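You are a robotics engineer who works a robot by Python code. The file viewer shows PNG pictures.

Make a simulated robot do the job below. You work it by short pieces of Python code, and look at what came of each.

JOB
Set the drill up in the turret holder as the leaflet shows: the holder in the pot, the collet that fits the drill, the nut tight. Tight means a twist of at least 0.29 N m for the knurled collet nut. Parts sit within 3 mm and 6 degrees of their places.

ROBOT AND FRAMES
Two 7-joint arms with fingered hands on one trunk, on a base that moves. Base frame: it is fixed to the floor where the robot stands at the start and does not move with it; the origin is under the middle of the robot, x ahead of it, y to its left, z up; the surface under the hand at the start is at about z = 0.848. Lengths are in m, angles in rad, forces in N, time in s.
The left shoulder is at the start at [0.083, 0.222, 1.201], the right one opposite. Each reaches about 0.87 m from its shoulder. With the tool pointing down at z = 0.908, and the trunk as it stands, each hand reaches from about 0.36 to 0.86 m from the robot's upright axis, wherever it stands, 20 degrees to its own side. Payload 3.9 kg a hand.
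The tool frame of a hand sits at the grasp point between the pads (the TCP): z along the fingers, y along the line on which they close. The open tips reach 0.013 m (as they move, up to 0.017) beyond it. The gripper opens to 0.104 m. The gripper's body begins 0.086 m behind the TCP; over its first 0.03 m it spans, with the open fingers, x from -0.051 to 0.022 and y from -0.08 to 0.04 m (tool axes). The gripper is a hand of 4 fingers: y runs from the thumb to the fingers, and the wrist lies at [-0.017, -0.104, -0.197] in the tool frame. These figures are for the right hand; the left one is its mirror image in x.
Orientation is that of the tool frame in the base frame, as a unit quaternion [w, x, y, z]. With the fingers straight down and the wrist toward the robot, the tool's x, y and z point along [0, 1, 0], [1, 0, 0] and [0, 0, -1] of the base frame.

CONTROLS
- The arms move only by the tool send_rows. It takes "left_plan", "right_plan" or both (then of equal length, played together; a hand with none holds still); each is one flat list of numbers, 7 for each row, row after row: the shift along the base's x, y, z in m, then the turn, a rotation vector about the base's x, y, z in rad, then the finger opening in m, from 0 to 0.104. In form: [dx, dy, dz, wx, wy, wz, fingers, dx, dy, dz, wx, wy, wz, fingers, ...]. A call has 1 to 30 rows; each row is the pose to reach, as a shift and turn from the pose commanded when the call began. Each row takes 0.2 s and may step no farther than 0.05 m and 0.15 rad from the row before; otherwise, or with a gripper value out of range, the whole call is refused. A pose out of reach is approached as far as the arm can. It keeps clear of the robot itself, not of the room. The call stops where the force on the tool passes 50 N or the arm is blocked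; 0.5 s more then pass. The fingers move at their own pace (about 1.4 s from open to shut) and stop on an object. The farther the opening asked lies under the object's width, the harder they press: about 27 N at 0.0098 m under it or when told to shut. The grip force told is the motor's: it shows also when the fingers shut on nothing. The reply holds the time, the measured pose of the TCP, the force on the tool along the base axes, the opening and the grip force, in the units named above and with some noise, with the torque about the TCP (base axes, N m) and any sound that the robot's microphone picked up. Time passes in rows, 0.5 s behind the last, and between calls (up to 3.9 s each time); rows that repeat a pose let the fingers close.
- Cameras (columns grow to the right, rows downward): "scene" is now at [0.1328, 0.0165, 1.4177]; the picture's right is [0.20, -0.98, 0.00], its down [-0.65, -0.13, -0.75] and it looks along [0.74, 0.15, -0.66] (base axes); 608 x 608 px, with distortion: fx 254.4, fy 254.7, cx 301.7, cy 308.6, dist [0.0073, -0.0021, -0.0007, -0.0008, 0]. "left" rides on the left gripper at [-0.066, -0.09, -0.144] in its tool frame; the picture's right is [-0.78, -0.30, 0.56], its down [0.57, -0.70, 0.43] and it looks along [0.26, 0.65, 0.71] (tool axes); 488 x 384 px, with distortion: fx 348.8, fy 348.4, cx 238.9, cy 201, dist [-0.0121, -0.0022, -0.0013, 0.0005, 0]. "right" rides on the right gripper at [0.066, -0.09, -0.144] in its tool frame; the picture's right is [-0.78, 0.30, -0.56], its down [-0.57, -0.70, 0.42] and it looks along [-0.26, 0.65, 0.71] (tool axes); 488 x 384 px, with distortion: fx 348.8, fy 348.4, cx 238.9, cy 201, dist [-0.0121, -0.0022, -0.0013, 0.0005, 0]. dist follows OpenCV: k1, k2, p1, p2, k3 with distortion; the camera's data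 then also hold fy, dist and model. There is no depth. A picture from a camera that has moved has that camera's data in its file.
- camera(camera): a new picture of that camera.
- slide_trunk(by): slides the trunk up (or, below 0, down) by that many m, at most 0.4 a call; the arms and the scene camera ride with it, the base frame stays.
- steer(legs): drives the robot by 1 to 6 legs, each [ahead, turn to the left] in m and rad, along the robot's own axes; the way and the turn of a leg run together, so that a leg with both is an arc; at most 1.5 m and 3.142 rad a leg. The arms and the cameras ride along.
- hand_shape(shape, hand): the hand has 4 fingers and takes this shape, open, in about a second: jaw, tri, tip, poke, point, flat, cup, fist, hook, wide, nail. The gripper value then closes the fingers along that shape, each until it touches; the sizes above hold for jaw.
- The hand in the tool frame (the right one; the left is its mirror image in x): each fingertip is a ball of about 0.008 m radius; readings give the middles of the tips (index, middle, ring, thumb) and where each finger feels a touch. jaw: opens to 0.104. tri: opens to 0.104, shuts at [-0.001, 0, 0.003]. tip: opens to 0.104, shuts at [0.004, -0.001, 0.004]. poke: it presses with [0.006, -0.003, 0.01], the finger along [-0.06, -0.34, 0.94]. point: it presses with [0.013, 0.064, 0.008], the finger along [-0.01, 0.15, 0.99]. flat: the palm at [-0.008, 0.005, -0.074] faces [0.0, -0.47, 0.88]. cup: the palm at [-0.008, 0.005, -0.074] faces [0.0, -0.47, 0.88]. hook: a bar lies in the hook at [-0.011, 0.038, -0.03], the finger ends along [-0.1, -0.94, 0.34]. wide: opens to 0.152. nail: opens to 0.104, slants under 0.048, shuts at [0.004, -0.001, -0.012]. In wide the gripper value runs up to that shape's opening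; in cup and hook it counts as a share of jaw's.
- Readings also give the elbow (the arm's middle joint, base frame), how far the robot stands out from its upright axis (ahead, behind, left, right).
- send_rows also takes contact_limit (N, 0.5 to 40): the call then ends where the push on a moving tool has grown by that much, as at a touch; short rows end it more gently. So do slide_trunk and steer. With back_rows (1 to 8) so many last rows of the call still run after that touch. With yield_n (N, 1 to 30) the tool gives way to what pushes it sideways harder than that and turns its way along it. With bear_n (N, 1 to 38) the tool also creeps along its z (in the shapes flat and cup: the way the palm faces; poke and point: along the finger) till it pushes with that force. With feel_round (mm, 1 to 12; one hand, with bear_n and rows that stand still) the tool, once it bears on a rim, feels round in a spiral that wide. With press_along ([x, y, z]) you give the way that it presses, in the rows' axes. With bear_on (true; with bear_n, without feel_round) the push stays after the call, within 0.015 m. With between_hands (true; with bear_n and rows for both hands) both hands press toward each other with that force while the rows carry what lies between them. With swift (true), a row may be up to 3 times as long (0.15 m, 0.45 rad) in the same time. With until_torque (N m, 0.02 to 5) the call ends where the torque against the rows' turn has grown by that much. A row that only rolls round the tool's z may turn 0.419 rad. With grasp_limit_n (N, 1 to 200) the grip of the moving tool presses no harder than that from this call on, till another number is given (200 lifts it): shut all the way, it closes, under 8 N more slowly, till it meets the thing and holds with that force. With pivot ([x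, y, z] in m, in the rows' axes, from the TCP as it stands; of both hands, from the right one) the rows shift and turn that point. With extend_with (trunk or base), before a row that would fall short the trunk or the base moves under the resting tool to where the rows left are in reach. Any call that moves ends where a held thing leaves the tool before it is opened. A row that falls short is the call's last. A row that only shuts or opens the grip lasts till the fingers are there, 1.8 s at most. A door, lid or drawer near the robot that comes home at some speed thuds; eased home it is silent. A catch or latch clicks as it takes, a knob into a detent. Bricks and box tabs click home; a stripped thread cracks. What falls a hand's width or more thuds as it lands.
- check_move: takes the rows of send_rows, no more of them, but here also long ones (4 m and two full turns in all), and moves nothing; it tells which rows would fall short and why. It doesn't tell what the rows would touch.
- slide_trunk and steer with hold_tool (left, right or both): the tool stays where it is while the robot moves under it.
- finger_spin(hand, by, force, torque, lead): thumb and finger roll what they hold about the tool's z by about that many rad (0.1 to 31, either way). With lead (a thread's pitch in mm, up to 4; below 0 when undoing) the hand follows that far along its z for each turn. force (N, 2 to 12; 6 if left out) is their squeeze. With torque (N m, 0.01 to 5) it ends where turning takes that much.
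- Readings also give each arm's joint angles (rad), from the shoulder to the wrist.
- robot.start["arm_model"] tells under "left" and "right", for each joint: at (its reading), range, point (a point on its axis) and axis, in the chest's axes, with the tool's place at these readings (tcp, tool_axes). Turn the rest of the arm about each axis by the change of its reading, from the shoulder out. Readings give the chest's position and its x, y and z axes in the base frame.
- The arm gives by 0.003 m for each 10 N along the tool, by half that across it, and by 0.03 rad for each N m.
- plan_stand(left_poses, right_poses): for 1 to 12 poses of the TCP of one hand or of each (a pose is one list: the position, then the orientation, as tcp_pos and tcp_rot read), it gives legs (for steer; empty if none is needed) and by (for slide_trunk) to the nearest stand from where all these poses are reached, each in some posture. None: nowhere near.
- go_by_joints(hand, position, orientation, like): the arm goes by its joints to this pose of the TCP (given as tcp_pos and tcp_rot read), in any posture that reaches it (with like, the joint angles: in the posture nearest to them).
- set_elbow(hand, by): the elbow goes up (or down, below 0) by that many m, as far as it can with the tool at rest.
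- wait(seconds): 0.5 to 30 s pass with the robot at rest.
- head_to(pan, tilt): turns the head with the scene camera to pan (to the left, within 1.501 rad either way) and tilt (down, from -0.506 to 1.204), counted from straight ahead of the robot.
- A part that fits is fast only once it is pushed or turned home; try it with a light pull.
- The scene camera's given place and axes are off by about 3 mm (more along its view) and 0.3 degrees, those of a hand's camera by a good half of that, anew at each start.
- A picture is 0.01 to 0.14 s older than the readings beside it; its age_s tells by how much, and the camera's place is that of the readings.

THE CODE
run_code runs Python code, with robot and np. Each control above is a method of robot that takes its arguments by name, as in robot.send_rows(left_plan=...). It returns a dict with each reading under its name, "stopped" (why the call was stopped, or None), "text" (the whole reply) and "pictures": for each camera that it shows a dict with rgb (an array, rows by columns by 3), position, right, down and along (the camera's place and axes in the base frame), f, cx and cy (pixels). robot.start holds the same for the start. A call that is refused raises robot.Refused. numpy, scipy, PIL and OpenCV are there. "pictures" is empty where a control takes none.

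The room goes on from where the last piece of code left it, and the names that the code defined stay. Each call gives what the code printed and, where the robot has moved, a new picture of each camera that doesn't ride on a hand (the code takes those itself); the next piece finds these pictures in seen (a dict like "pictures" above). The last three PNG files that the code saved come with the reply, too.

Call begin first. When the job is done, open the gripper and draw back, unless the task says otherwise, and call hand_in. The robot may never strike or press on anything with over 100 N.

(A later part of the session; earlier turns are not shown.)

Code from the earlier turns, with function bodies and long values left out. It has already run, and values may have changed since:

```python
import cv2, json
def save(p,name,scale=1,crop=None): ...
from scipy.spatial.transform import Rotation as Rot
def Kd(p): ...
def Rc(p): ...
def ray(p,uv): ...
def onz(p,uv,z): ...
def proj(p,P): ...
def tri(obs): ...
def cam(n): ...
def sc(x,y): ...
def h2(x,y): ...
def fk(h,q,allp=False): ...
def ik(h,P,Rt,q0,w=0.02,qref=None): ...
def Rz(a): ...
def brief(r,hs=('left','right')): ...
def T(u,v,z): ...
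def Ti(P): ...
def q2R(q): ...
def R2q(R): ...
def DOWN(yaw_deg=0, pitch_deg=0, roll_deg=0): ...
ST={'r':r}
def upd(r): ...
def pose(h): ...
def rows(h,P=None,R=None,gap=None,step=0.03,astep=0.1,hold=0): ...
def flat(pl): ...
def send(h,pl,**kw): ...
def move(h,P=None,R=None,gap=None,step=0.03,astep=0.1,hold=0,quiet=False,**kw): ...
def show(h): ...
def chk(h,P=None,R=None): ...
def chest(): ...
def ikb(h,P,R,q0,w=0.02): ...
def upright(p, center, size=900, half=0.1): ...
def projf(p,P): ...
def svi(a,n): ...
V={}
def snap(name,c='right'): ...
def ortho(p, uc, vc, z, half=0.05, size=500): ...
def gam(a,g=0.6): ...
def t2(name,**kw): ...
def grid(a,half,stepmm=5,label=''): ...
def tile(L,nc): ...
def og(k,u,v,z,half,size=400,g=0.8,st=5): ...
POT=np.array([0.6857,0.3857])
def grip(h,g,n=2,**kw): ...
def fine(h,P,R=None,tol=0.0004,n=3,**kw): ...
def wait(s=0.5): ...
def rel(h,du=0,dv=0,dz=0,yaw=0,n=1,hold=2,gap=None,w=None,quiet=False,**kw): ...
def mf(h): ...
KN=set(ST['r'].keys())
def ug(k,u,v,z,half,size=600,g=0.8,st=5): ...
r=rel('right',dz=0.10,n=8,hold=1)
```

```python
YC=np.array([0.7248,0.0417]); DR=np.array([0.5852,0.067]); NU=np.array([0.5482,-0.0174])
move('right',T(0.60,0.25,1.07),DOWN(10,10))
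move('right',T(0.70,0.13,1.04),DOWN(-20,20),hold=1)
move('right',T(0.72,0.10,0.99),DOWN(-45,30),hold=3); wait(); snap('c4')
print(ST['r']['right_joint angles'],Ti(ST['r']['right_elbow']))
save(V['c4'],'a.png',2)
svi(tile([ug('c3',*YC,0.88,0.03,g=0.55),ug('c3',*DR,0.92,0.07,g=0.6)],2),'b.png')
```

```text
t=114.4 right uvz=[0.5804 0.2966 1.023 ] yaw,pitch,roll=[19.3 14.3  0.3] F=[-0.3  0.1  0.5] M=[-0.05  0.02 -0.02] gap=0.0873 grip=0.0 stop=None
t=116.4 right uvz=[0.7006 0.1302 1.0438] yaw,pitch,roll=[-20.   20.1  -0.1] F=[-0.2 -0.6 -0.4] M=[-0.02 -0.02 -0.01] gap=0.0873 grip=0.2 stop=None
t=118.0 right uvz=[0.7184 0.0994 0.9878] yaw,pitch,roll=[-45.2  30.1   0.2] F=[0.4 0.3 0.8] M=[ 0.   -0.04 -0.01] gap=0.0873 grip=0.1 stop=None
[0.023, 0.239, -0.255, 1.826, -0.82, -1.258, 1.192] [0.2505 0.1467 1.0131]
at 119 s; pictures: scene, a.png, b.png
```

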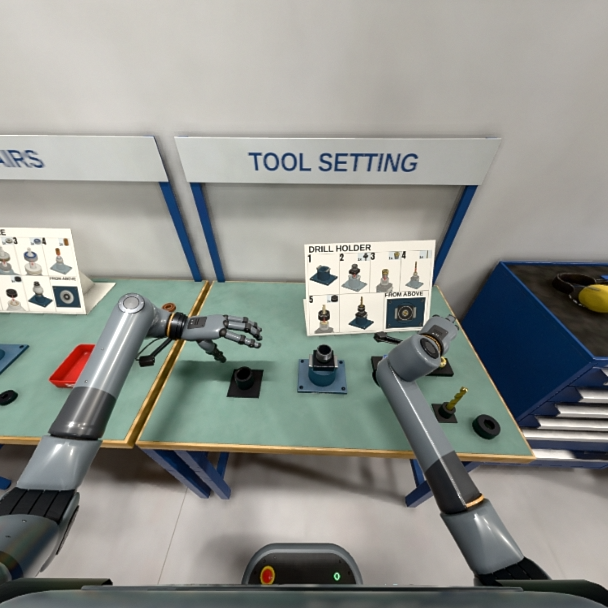

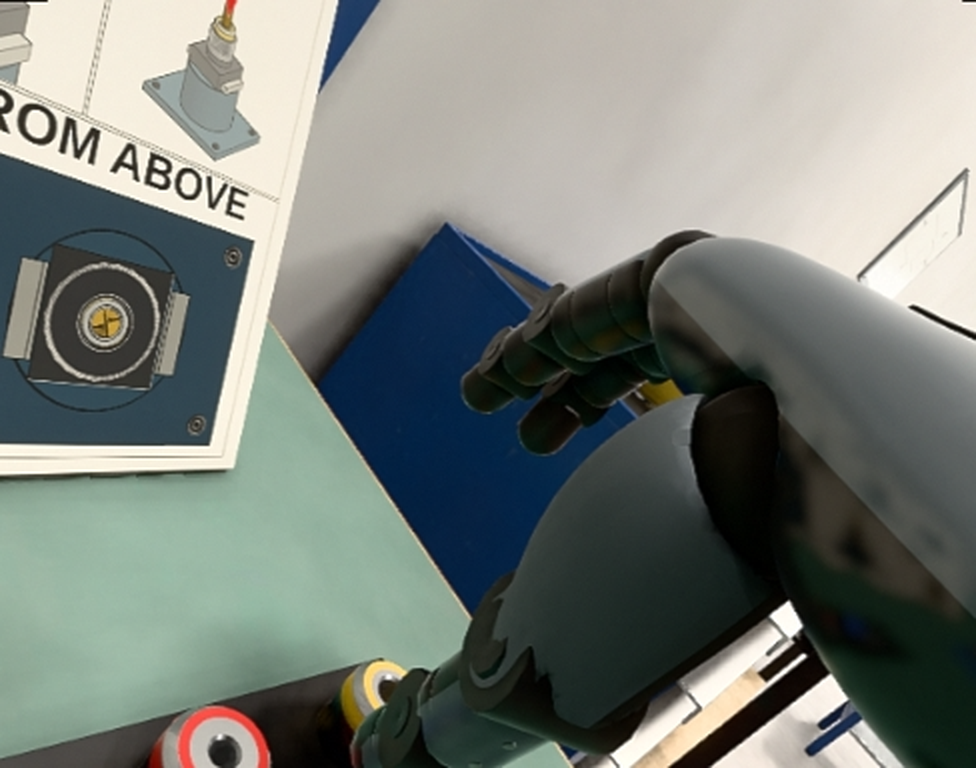

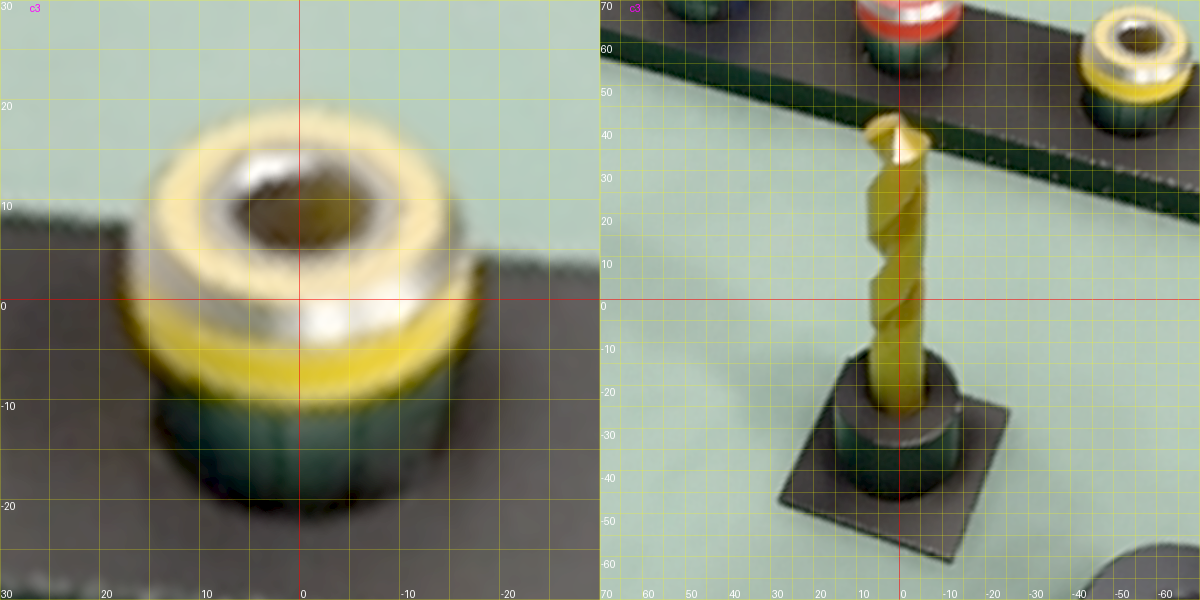

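```python
def move(h,P=None,R=None,gap=None,step=0.03,astep=0.1,hold=1,quiet=False,**kw):
    for it in range(6):
        pl=rows(h,P,R,gap,step,astep,hold)
        r=send(h,pl[:30],**kw)
        if r['stopped'] or len(pl)<=30: break
    p,R0=pose(h)
    if not quiet: show(h)
    if not r['stopped'] and ((P is not None and np.linalg.norm(p-P)>0.006) or (R is not None and Rot.from_matrix(R@R0.T).magnitude()>0.04)):
        print('   SHORT',{k:r[k] for k in r if k not in KN},[l for l in r['text'].split('\n') if l.split(':')[0] not in KN])
        raise RuntimeError('move fell short')
    return r
def arm(h): r=ST['r']; print('   q',r[h+'_joint angles'],'elbow',Ti(r[h+'_elbow']))
move('right',T(0.72,0.08,1.03),DOWN(-10,10)); arm('right')
r=upd(robot.set_elbow(hand='right',by=0.15)); arm('right')
move('right',T(*YC,0.98),DOWN(0,0),gap=0.062,hold=3); arm('right')
wait(); snap('c5'); save(V['c5'],'a.png',2)
svi(og('c5',*YC,0.8937,0.03,600),'b.png')
```

```text
t=120.5 right uvz=[0.7205 0.0798 1.0306] yaw,pitch,roll=[-10.    9.9  -0.4] F=[0.3 0.1 0.1] M=[ 0.05 -0.02  0.01] gap=0.0873 grip=0.1 stop=None
   q [0.089, 0.52, 0.005, 2.056, 0.234, -1.333, 0.435] elbow [0.2749 0.0675 1.0433]
   q [0.089, 1.241, -0.337, 2.098, 0.476, -1.033, 1.04] elbow [ 0.2665 -0.0614  1.1883]
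t=123.7 right uvz=[0.7244 0.0421 0.9815] yaw,pitch,roll=[ 0.1 -0.1  0.5] F=[ 0.1  0.8 -0.1] M=[0.03 0.01 0.  ] gap=0.0609 grip=0.1 stop=None
   q [0.171, 1.293, -0.403, 1.895, 0.867, -0.89, 0.654] elbow [ 0.2816 -0.064   1.2076]
at 124 s; pictures: scene, a.png, b.png
```

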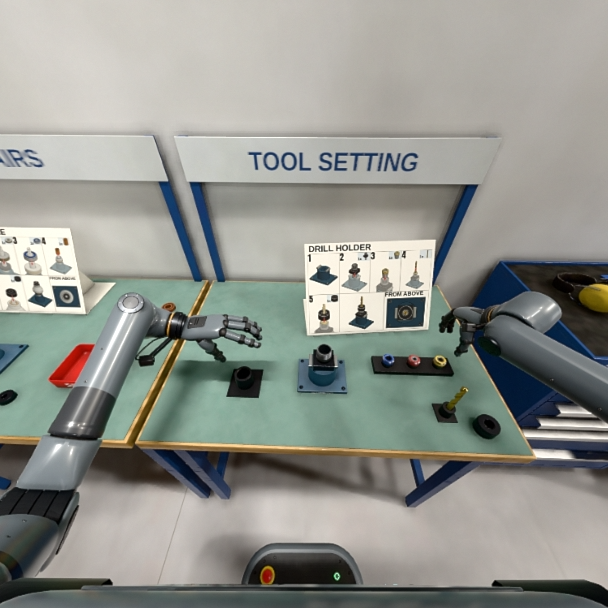

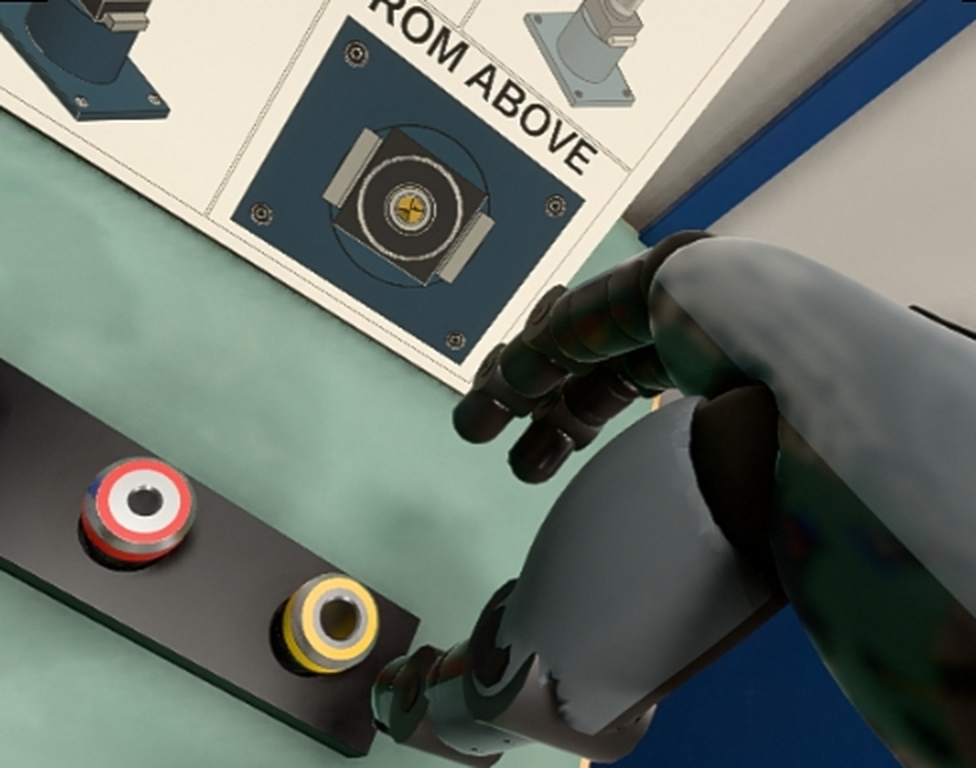

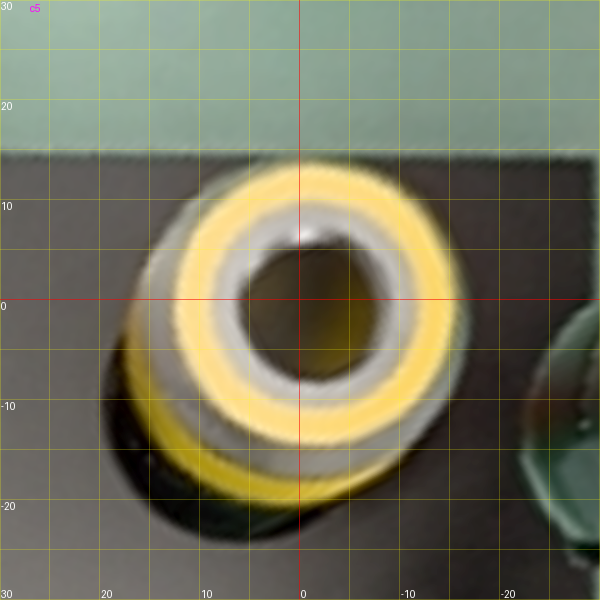

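```python
tg=T(0.7240,0.0410,0.8895)
move('right',tg+[0,0,0.02],DOWN(0,0),step=0.012,hold=2)
move('right',tg,DOWN(0,0),step=0.004,hold=3,contact_limit=4)
snap('c6'); save(V['c6'],'a.png',2)
svi(og('c6',*YC,0.8937,0.03,600),'b.png')
```

```text
t=126.1 right uvz=[0.7236 0.0407 0.9094] yaw,pitch,roll=[ 0.1 -0.   0. ] F=[-0.6 -0.3  0. ] M=[0.05 0.   0.05] gap=0.0618 grip=0.1 stop=None
t=128.0 right uvz=[0.7251 0.0427 0.8902] yaw,pitch,roll=[ 0.1 -0.   0. ] F=[ 0.8 -0.9 -0.2] M=[0. 0. 0.] gap=0.0618 grip=0.0 stop=None
at 128 s; pictures: scene, a.png, b.png
```

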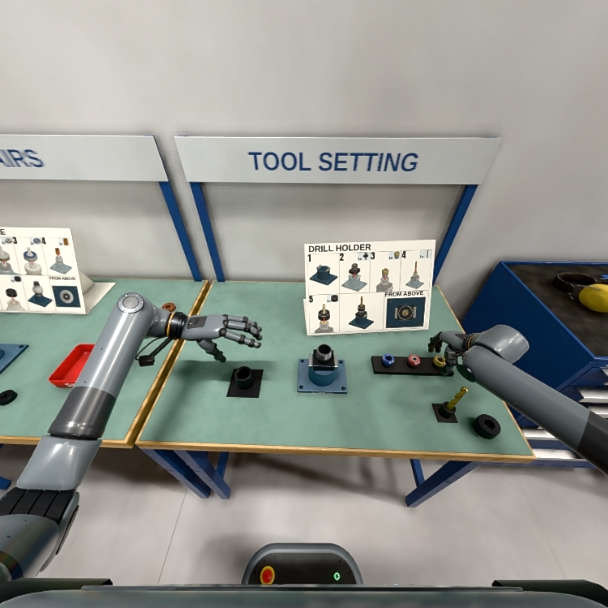

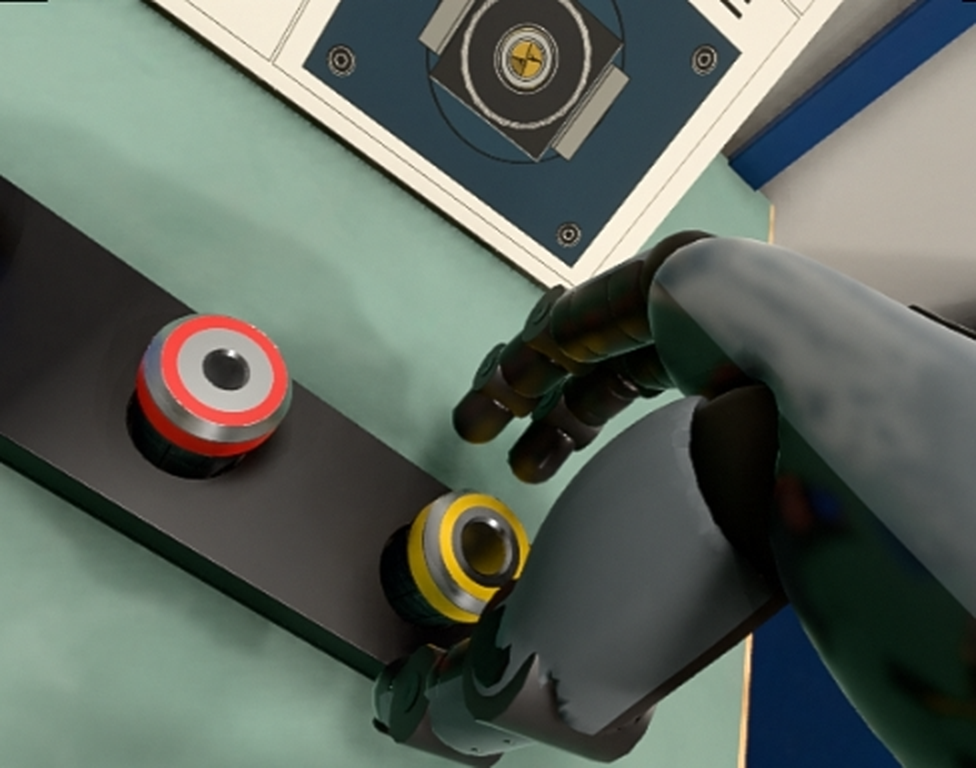

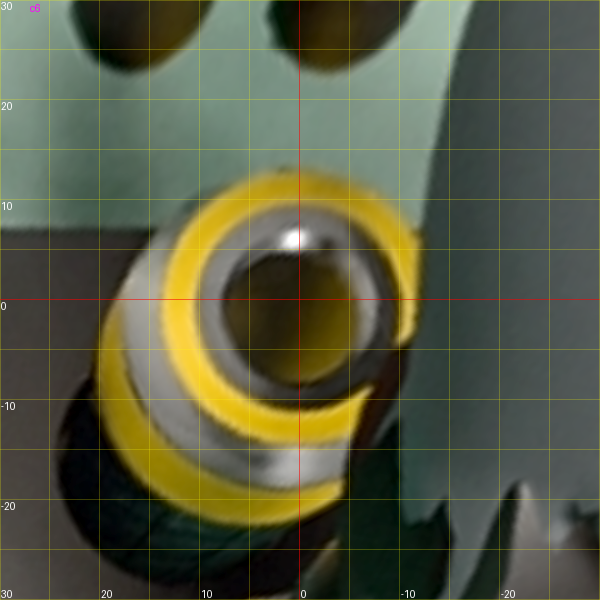

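```python
r=rel('right',du=-0.001,dz=-0.0008,gap=0.048,hold=3)
r=grip('right',0.0,n=5,grasp_limit_n=5); show('right'); mf('right')
r=grip('right',0.0,n=4,grasp_limit_n=14); show('right'); mf('right')
snap('c7')
r=rel('right',dz=0.012,n=6,hold=3); print(r['right_fingertips'])
snap('c8'); save(V['c8'],'a.png',2)
def hc(k,box=(130,190,330,384),f=3,g=0.7): return gam(cv2.resize(V[k]['rgb'][box[1]:box[3],box[0]:box[2]],None,fx=f,fy=f,interpolation=cv2.INTER_CUBIC),g)
svi(np.hstack([hc('c7'),hc('c8')]),'b.png')
```

```text
t=129.2 right uvz=[0.725  0.0417 0.8888] yaw,pitch,roll=[ 0.1 -0.   0. ] F=[ 0.   0.9 -0.2] M=[-0.01 -0.02  0.03] gap=0.0474 grip=0.1 stop=None
   meanF [-0.02 -0.33  0.09]
t=131.4 right uvz=[0.725  0.0418 0.8888] yaw,pitch,roll=[ 0.1 -0.   0. ] F=[-0.4  0.3  0.8] M=[ 0.01  0.02 -0.01] gap=0.0256 grip=3.6 stop=None
   meanF [0.04 0.17 0.27]
   extra {'right_touch': [[0.0063, 0.0133, 0.0047], [-0.01, 0.0136, 0.0036], None, [-0.0017, -0.0171, 0.0028]]}
t=132.3 right uvz=[0.7252 0.0417 0.889 ] yaw,pitch,roll=[ 0.1 -0.   0. ] F=[1.  0.4 0.8] M=[-0.   -0.03  0.  ] gap=0.0236 grip=9.8 stop=None
   meanF [-0.03  0.25  0.44]
   extra {'right_touch': [[0.0062, 0.0127, 0.0038], [-0.01, 0.0133, 0.0049], None, [-0.0011, -0.0173, 0.0027]]}
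t=134.2 right uvz=[0.725  0.0409 0.8997] yaw,pitch,roll=[0.1 0.1 0.1] F=[ 0.3 -0.2 -1.7] M=[0. 0. 0.] gap=0.0225 grip=13.9 stop=None
   meanF [-0.1  -0.09 -1.39]
   extra {'right_touch': [[0.0065, 0.0127, 0.0045], [-0.0102, 0.0132, 0.0029], None, [-0.002, -0.0176, 0.0023]]}
[[0.0085, 0.0179, 0.0043], [-0.0107, 0.0179, 0.0049], [-0.0298, -0.0035, -0.0649], [0.0006, -0.023, 0.0031]]
at 134 s; pictures: scene, a.png, b.png
```

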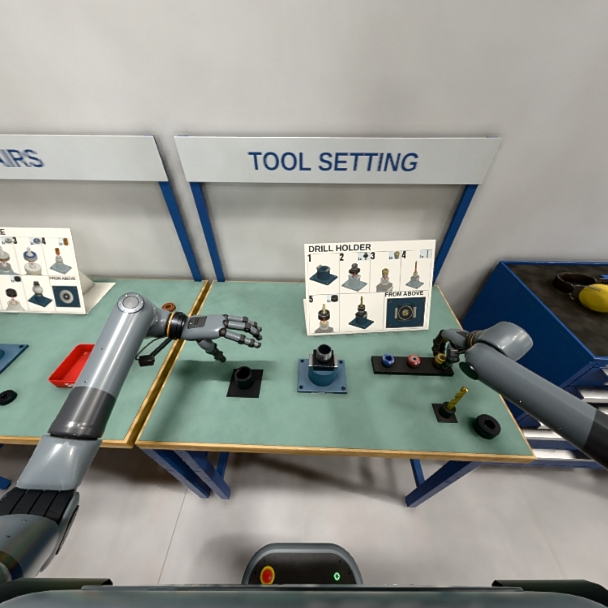

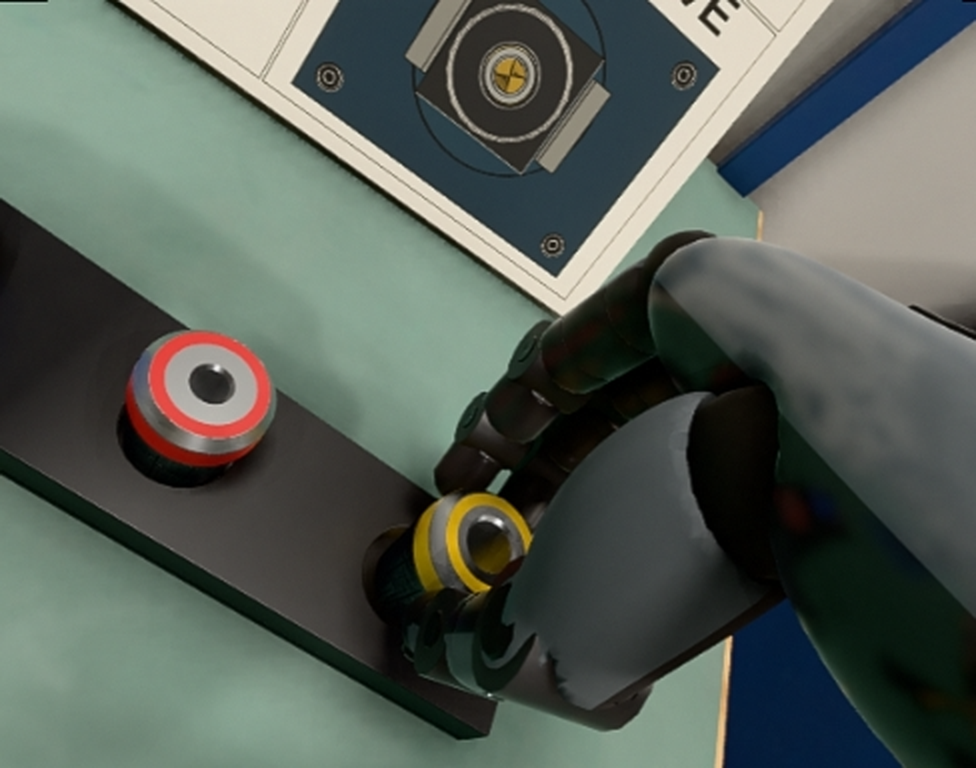

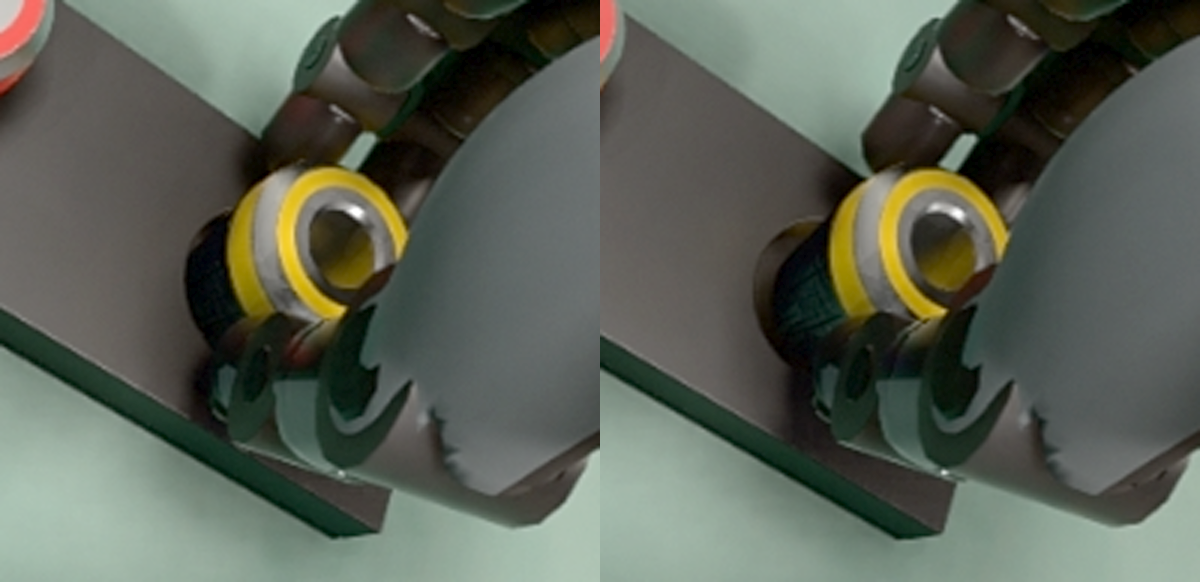

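```python
r=rel('right',dz=0.03,n=6,hold=0,quiet=True)
r=rel('right',dz=0.115,n=8,hold=1)
NO=np.array([0.6857,0.3850])
move('right',T(NO[0]+0.001,NO[1]+0.002,1.045),DOWN(0,0),step=0.02,hold=2); arm('right')
move('right',T(NO[0]+0.001,NO[1]+0.002,1.020),DOWN(0,0),step=0.005,hold=3,contact_limit=3); mf('right')
snap('l6','left'); snap('c9')
svi(tile([ug('l6',*POT,0.98,0.06),og('c9',*POT,0.9765,0.04,600)],2),'a.png')
save(V['c9'],'b.png',2)
```

```text
t=137.7 right uvz=[0.7252 0.0421 1.0469] yaw,pitch,roll=[0.3 0.2 0. ] F=[-0.5 -0.9 -1.7] M=[0.03 0.02 0.  ] gap=0.0225 grip=13.7 stop=None
   extra {'right_touch': [[0.0057, 0.0129, 0.0039], [-0.0101, 0.0128, 0.0048], None, [-0.001, -0.0168, 0.0024]]}
t=142.0 right uvz=[0.6848 0.3842 1.0428] yaw,pitch,roll=[-0.4 -0.1  0.1] F=[-0.7  0.3 -1.5] M=[0.02 0.03 0.02] gap=0.0223 grip=13.7 stop=None
   q [0.738, 0.705, -0.92, 2.105, 0.422, -1.621, 1.25] elbow [0.4312 0.0687 1.1394]
t=143.8 right uvz=[0.6866 0.3891 1.0204] yaw,pitch,roll=[ 0.1 -0.   0. ] F=[-0.9  0.5 -1.8] M=[ 0.02  0.04 -0.01] gap=0.0218 grip=14.2 stop=None
   meanF [-0.15  0.1  -1.69]
   extra {'right_touch': [[0.0058, 0.0124, 0.0037], [-0.0106, 0.0133, 0.0039], None, [-0.0007, -0.017, 0.0031]]}
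at 144 s; pictures: scene, a.png, b.png
```

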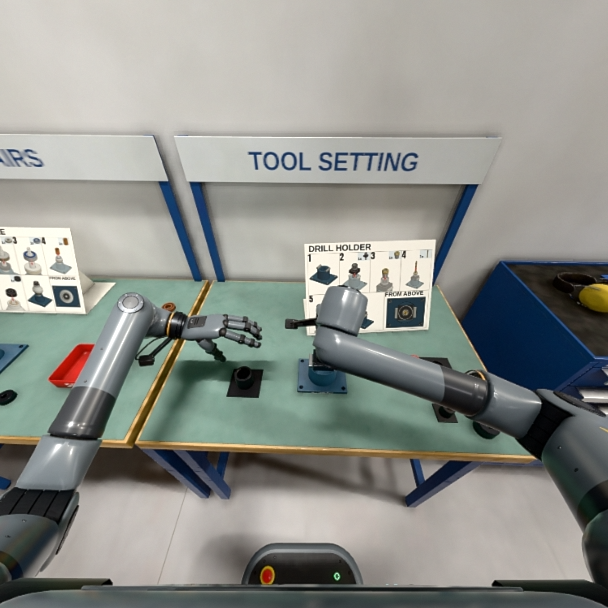

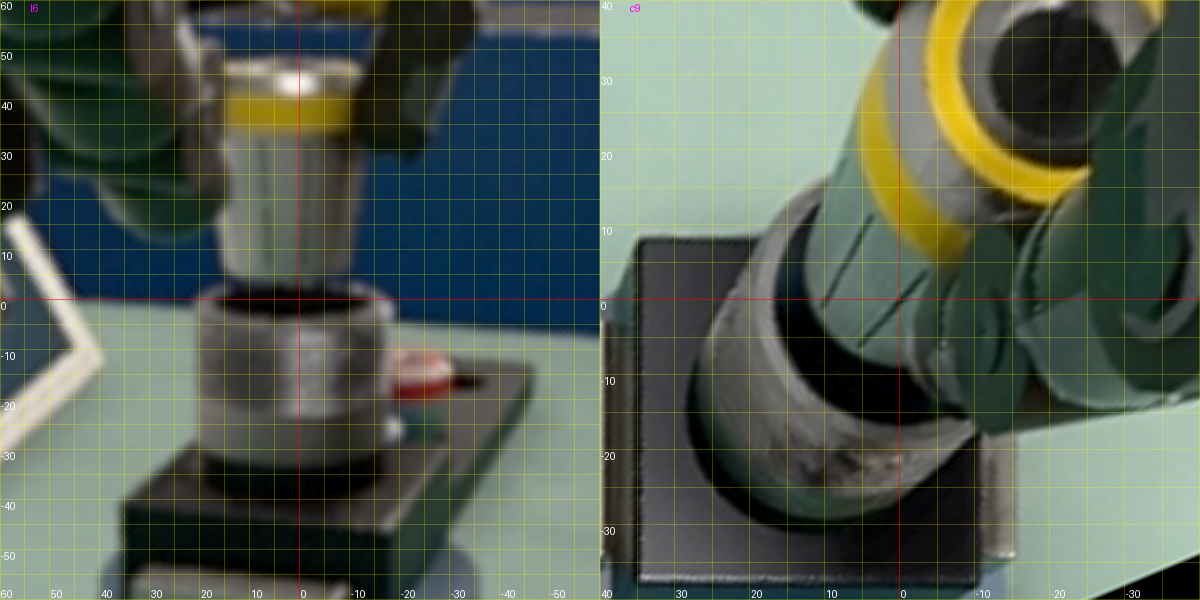

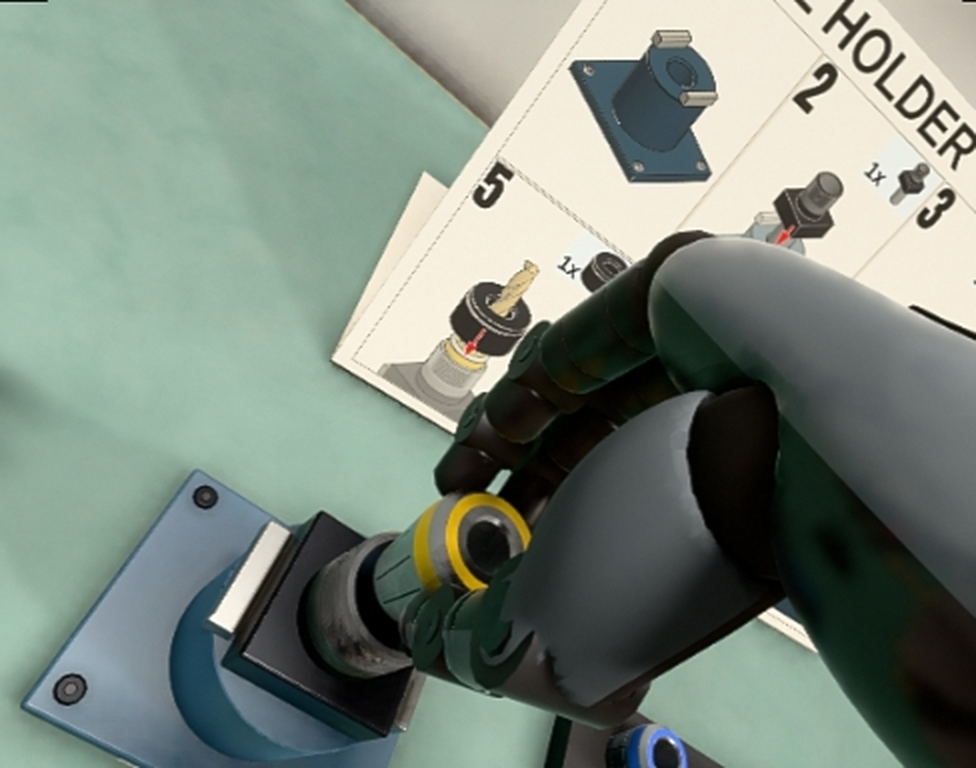

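```python
r=rel('right',du=-0.0012,dv=-0.0018,dz=-0.004,n=2,hold=2)
r=rel('right',dz=-0.036,n=18,hold=3,contact_limit=3)
snap('l7','left'); snap('c10')
svi(tile([ug('l7',*POT,0.98,0.06),og('c10',*POT,0.9765,0.04,600)],2),'a.png')
```

```text
t=144.7 right uvz=[0.6864 0.3878 1.0163] yaw,pitch,roll=[ 0.1 -0.   0. ] F=[-0.5 -0.7 -0.9] M=[-0.02  0.02  0.  ] gap=0.0218 grip=13.7 stop=None
   meanF [ 0.38 -0.05 -1.3 ]
   extra {'right_touch': [[0.0055, 0.0125, 0.0036], [-0.0105, 0.0123, 0.0036], None, [-0.0017, -0.0173, 0.0036]]}
t=148.4 right uvz=[0.6872 0.3886 0.9922] yaw,pitch,roll=[ 0.1  0.  -0.2] F=[ 1.3  0.9 -0.5] M=[-0.01  0.02 -0.01] gap=0.022 grip=13.9 stop=stopped in row 16 (right hand): the force on the tool changed by as much as was asked; the commanded pose now lies on the row's line, as far along as the tool got
   extra {'right_touch': [[0.0053, 0.0144, 0.0039], [-0.0105, 0.0139, 0.0056], None, [-0.0012, -0.0173, 0.0031]], 'stopped in row 16 (right hand)': "the force on the tool changed by as much as was asked; the commanded pose now lies on the row's line, as far along as the tool got"}
at 148 s; pictures: scene, a.png
```

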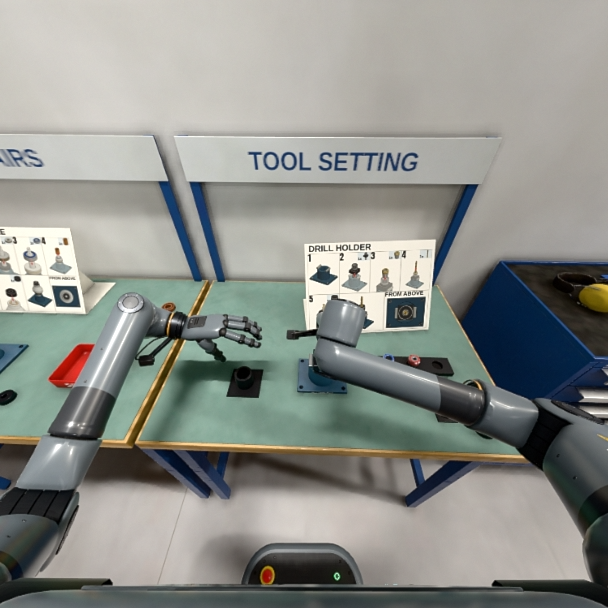

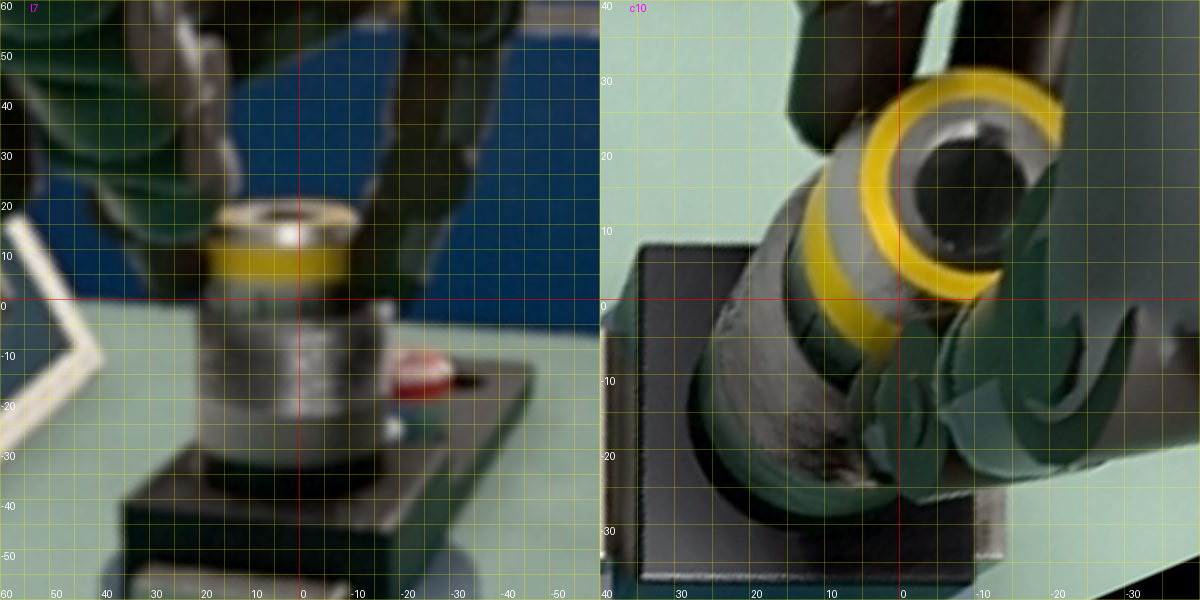

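```python
r=grip('right',0.055,n=3); show('right'); print([l for l in r['text'].split('\n') if l.split(':')[0] not in KN])
snap('l8','left')
r=rel('right',dz=0.06,n=6,hold=1)
move('right',T(0.66,0.33,1.07),DOWN(5,-8),hold=3); wait()
snap('l9','left'); snap('q3')
move('right',T(0.58,0.30,1.03),DOWN(20,15),hold=3,step=0.015,astep=0.06); wait(); snap('q4')
svi(tile([ug('l8',*POT,0.98,0.04),ug('l9',*POT,0.98,0.04),ug('q4',*POT,0.98,0.04),og('q3',*POT,0.988,0.04,600)],2),'a.png')
```

```text
t=150.1 right uvz=[0.6861 0.3871 0.9911] yaw,pitch,roll=[ 0.1 -0.   0. ] F=[-0.3  0.7 -0.1] M=[0.04 0.02 0.  ] gap=0.0558 grip=0.1 stop=None
[]
t=151.7 right uvz=[0.6872 0.387  1.0489] yaw,pitch,roll=[ 0.1 -0.   0. ] F=[-0.2  0.  -0.3] M=[-0.01  0.02  0.  ] gap=0.0558 grip=0.1 stop=None
t=153.0 right uvz=[0.6592 0.3287 1.0683] yaw,pitch,roll=[ 5.  -8.  -0.3] F=[-0.1 -0.   1.2] M=[0.   0.   0.02] gap=0.0558 grip=0.0 stop=None
t=155.6 right uvz=[0.5827 0.3025 1.0371] yaw,pitch,roll=[19.2 13.6 -0. ] F=[0.2 0.1 0. ] M=[-0.01  0.03  0.03] gap=0.0558 grip=0.0 stop=None
   SHORT {'right hand out of reach, approached as far as the arm can': "row 8 (row 8: the arm would meet the robot's body; short by 0.006 m and 0.035 rad)"} ["right hand out of reach, approached as far as the arm can: row 8 (row 8: the arm would meet the robot's body; short by 0.006 m and 0.035 rad)"]
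Traceback (most recent call last):
  File "code32", line 7, in <module>
    move('right',T(0.58,0.30,1.03),DOWN(20,15),hold=3,step=0.015,astep=0.06); wait(); snap('q4')
    ~~~~^^^^^^^^^^^^^^^^^^^^^^^^^^^^^^^^^^^^^^^^^^^^^^^^^^^^^^^^^^^^^^^^^^^^
  File "code27", line 11, in move
    raise RuntimeError('move fell short')
RuntimeError: move fell short
at 156 s; pictures: scene
```

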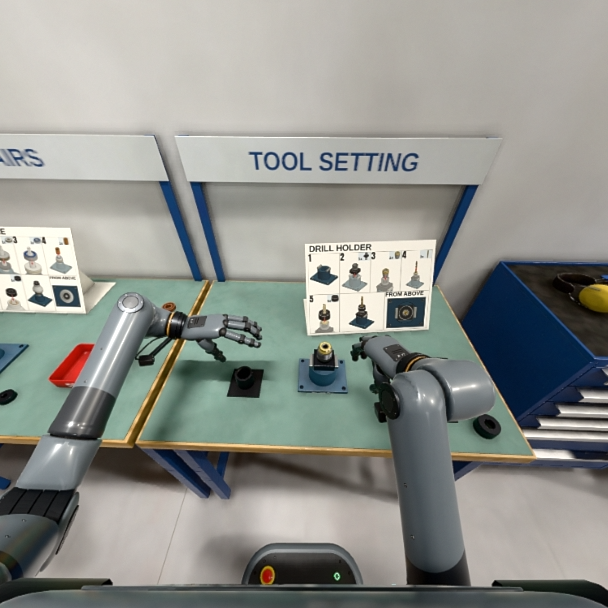

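```python
wait(); snap('q4'); arm('right')
svi(tile([ug('l8',*POT,0.98,0.04),ug('l9',*POT,0.98,0.04),ug('q4',*POT,0.98,0.04),og('q3',*POT,0.988,0.04,600)],2),'a.png')
```

```text
q [-0.271, -0.091, -0.408, 2.51, -0.105, -1.415, -0.122] elbow [0.1605 0.2463 1.0088]
at 156 s; pictures: scene, a.png
```

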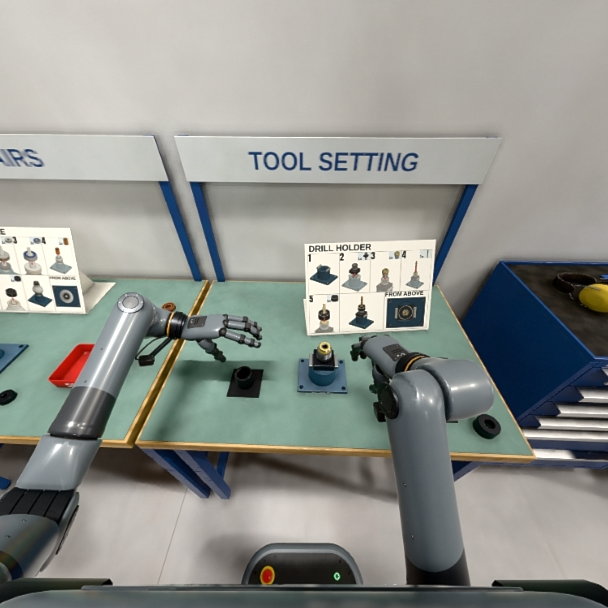

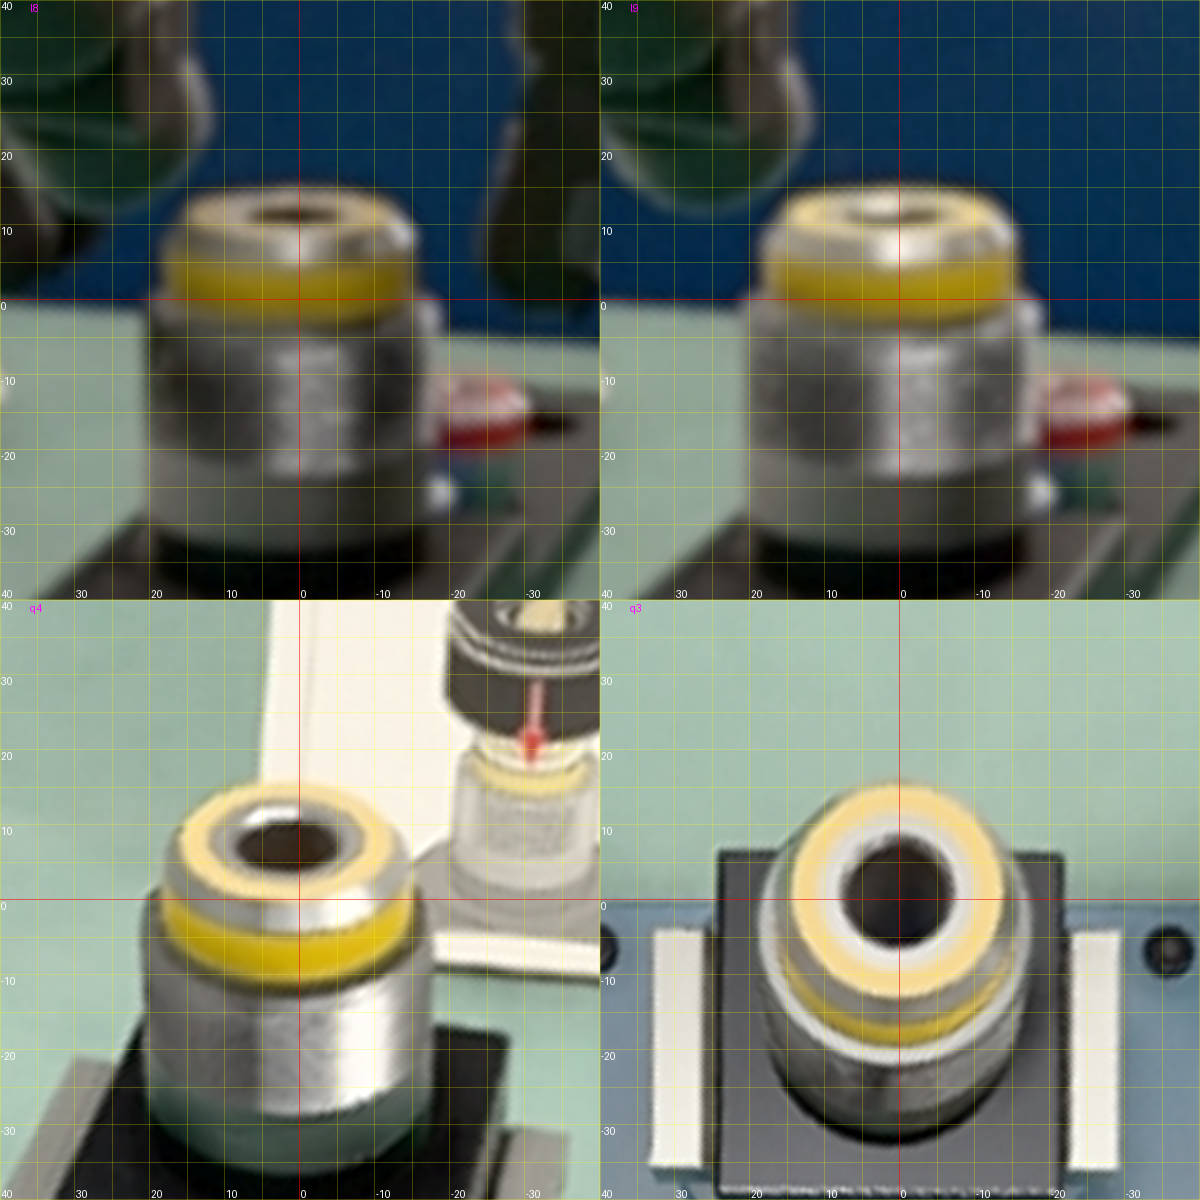

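```python
move('right',T(0.65,0.29,1.08),DOWN(10,0)); arm('right')
r=upd(robot.set_elbow(hand='right',by=0.2)); arm('right')
move('right',T(0.60,0.07,1.07),DOWN(0,0),gap=0.05); arm('right')
move('right',T(DR[0],DR[1]+0.002,1.02),DOWN(0,0),step=0.015,hold=3); arm('right')
wait(); snap('d1'); save(V['d1'],'a.png',2)
svi(tile([og('d1',*DR,0.8804,0.03,600),ug('d1',*DR,0.93,0.05)],2),'b.png')
chk('right',T(*DR,0.94))
```

```text
t=157.4 right uvz=[0.651  0.2913 1.0795] yaw,pitch,roll=[10.1  0.1  0.2] F=[-0.6  0.   0.2] M=[-0.02  0.   -0.02] gap=0.0558 grip=0.0 stop=None
   q [0.274, 0.115, -0.272, 2.253, 0.056, -1.84, 0.267] elbow [0.3277 0.1907 1.0214]
   q [0.607, 1.18, -0.737, 2.389, 0.723, -1.363, 1.091] elbow [ 0.3654 -0.0337  1.2132]
t=161.8 right uvz=[0.6019 0.0694 1.0699] yaw,pitch,roll=[-0.2 -0.3  0.1] F=[0.  0.6 0.3] M=[0.01 0.   0.02] gap=0.0498 grip=0.0 stop=None
   q [-0.588, 1.433, 0.386, 2.4, 0.965, -1.007, 0.771] elbow [ 0.1718 -0.0807  1.2693]
t=163.3 right uvz=[0.5848 0.0701 1.0194] yaw,pitch,roll=[-0.2  0.2  0.1] F=[ 0.4  0.2 -0.1] M=[-0.03 -0.03  0.02] gap=0.0498 grip=0.0 stop=None
   q [-0.632, 1.363, 0.225, 2.402, 0.749, -0.908, 0.812] elbow [ 0.1552 -0.0773  1.2573]
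every row is in reach
right fingertips at the last pose, as now bent (base frame): [[0.614, -0.102, 0.936], [0.607, -0.121, 0.936], [0.564, -0.128, 0.993], [0.547, -0.092, 0.936]]
at 164 s; pictures: scene, a.png, b.png
```

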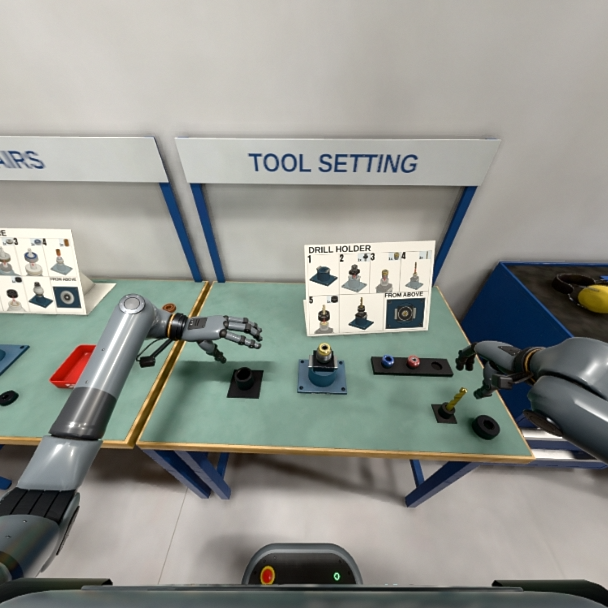

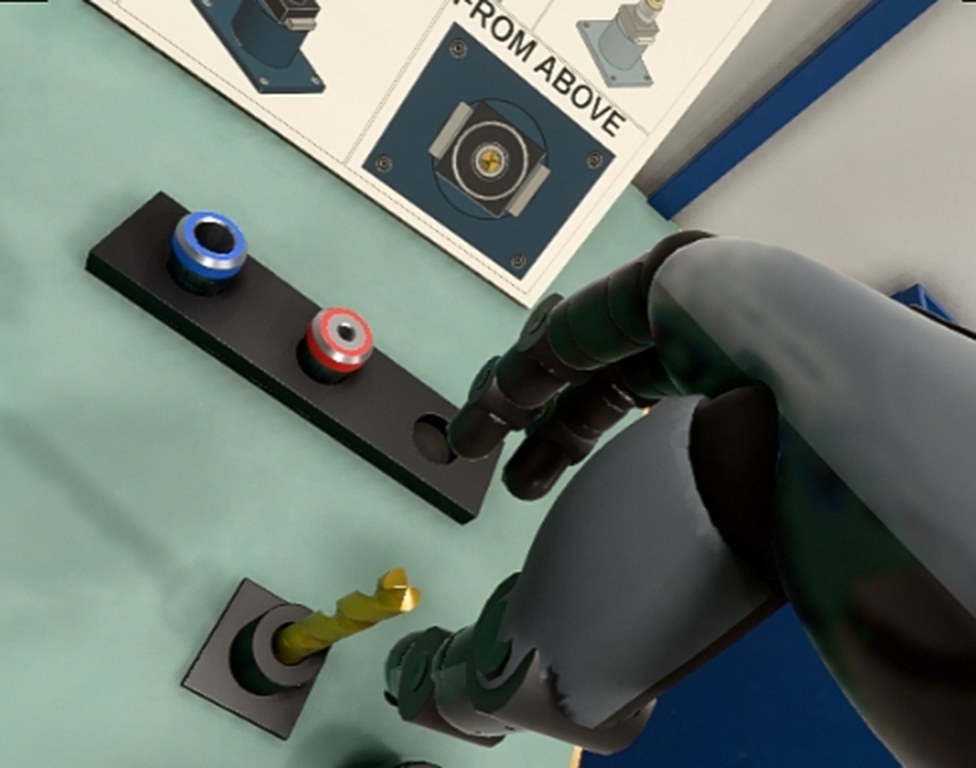

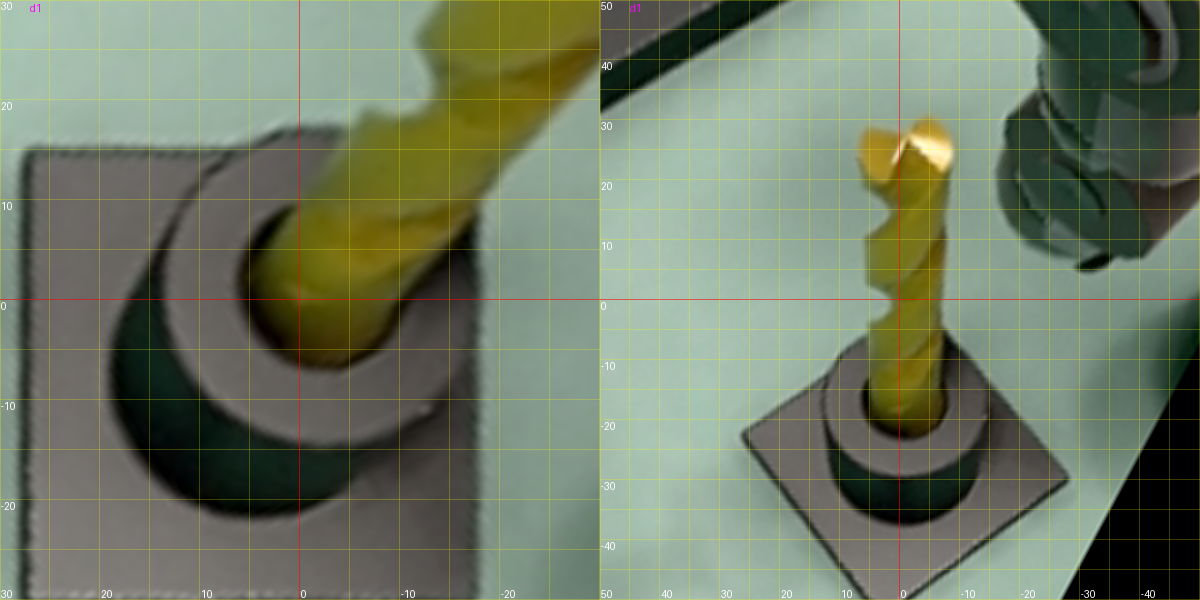

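```python
tg=T(0.5872,0.0678,0.9435)
move('right',tg+[0,0,0.045],DOWN(0,0),step=0.012,hold=2)
move('right',tg,DOWN(0,0),step=0.005,hold=3,contact_limit=3)
snap('d2'); save(V['d2'],'a.png',2)
svi(tile([og('d2',*DR,0.882,0.03,600),ug('d2',*DR,0.93,0.05)],2),'b.png')
```

```text
t=165.0 right uvz=[0.5881 0.0669 0.9883] yaw,pitch,roll=[ 0.3  0.1 -0.2] F=[-0.6  0.2  0.6] M=[0.05 0.02 0.02] gap=0.0498 grip=0.1 stop=None
t=167.7 right uvz=[0.5861 0.0668 0.9433] yaw,pitch,roll=[-0. -0.  0.] F=[ 0.7  0.3 -0.6] M=[ 0.02 -0.01 -0.04] gap=0.0498 grip=0.1 stop=None
at 168 s; pictures: scene, a.png, b.png
```

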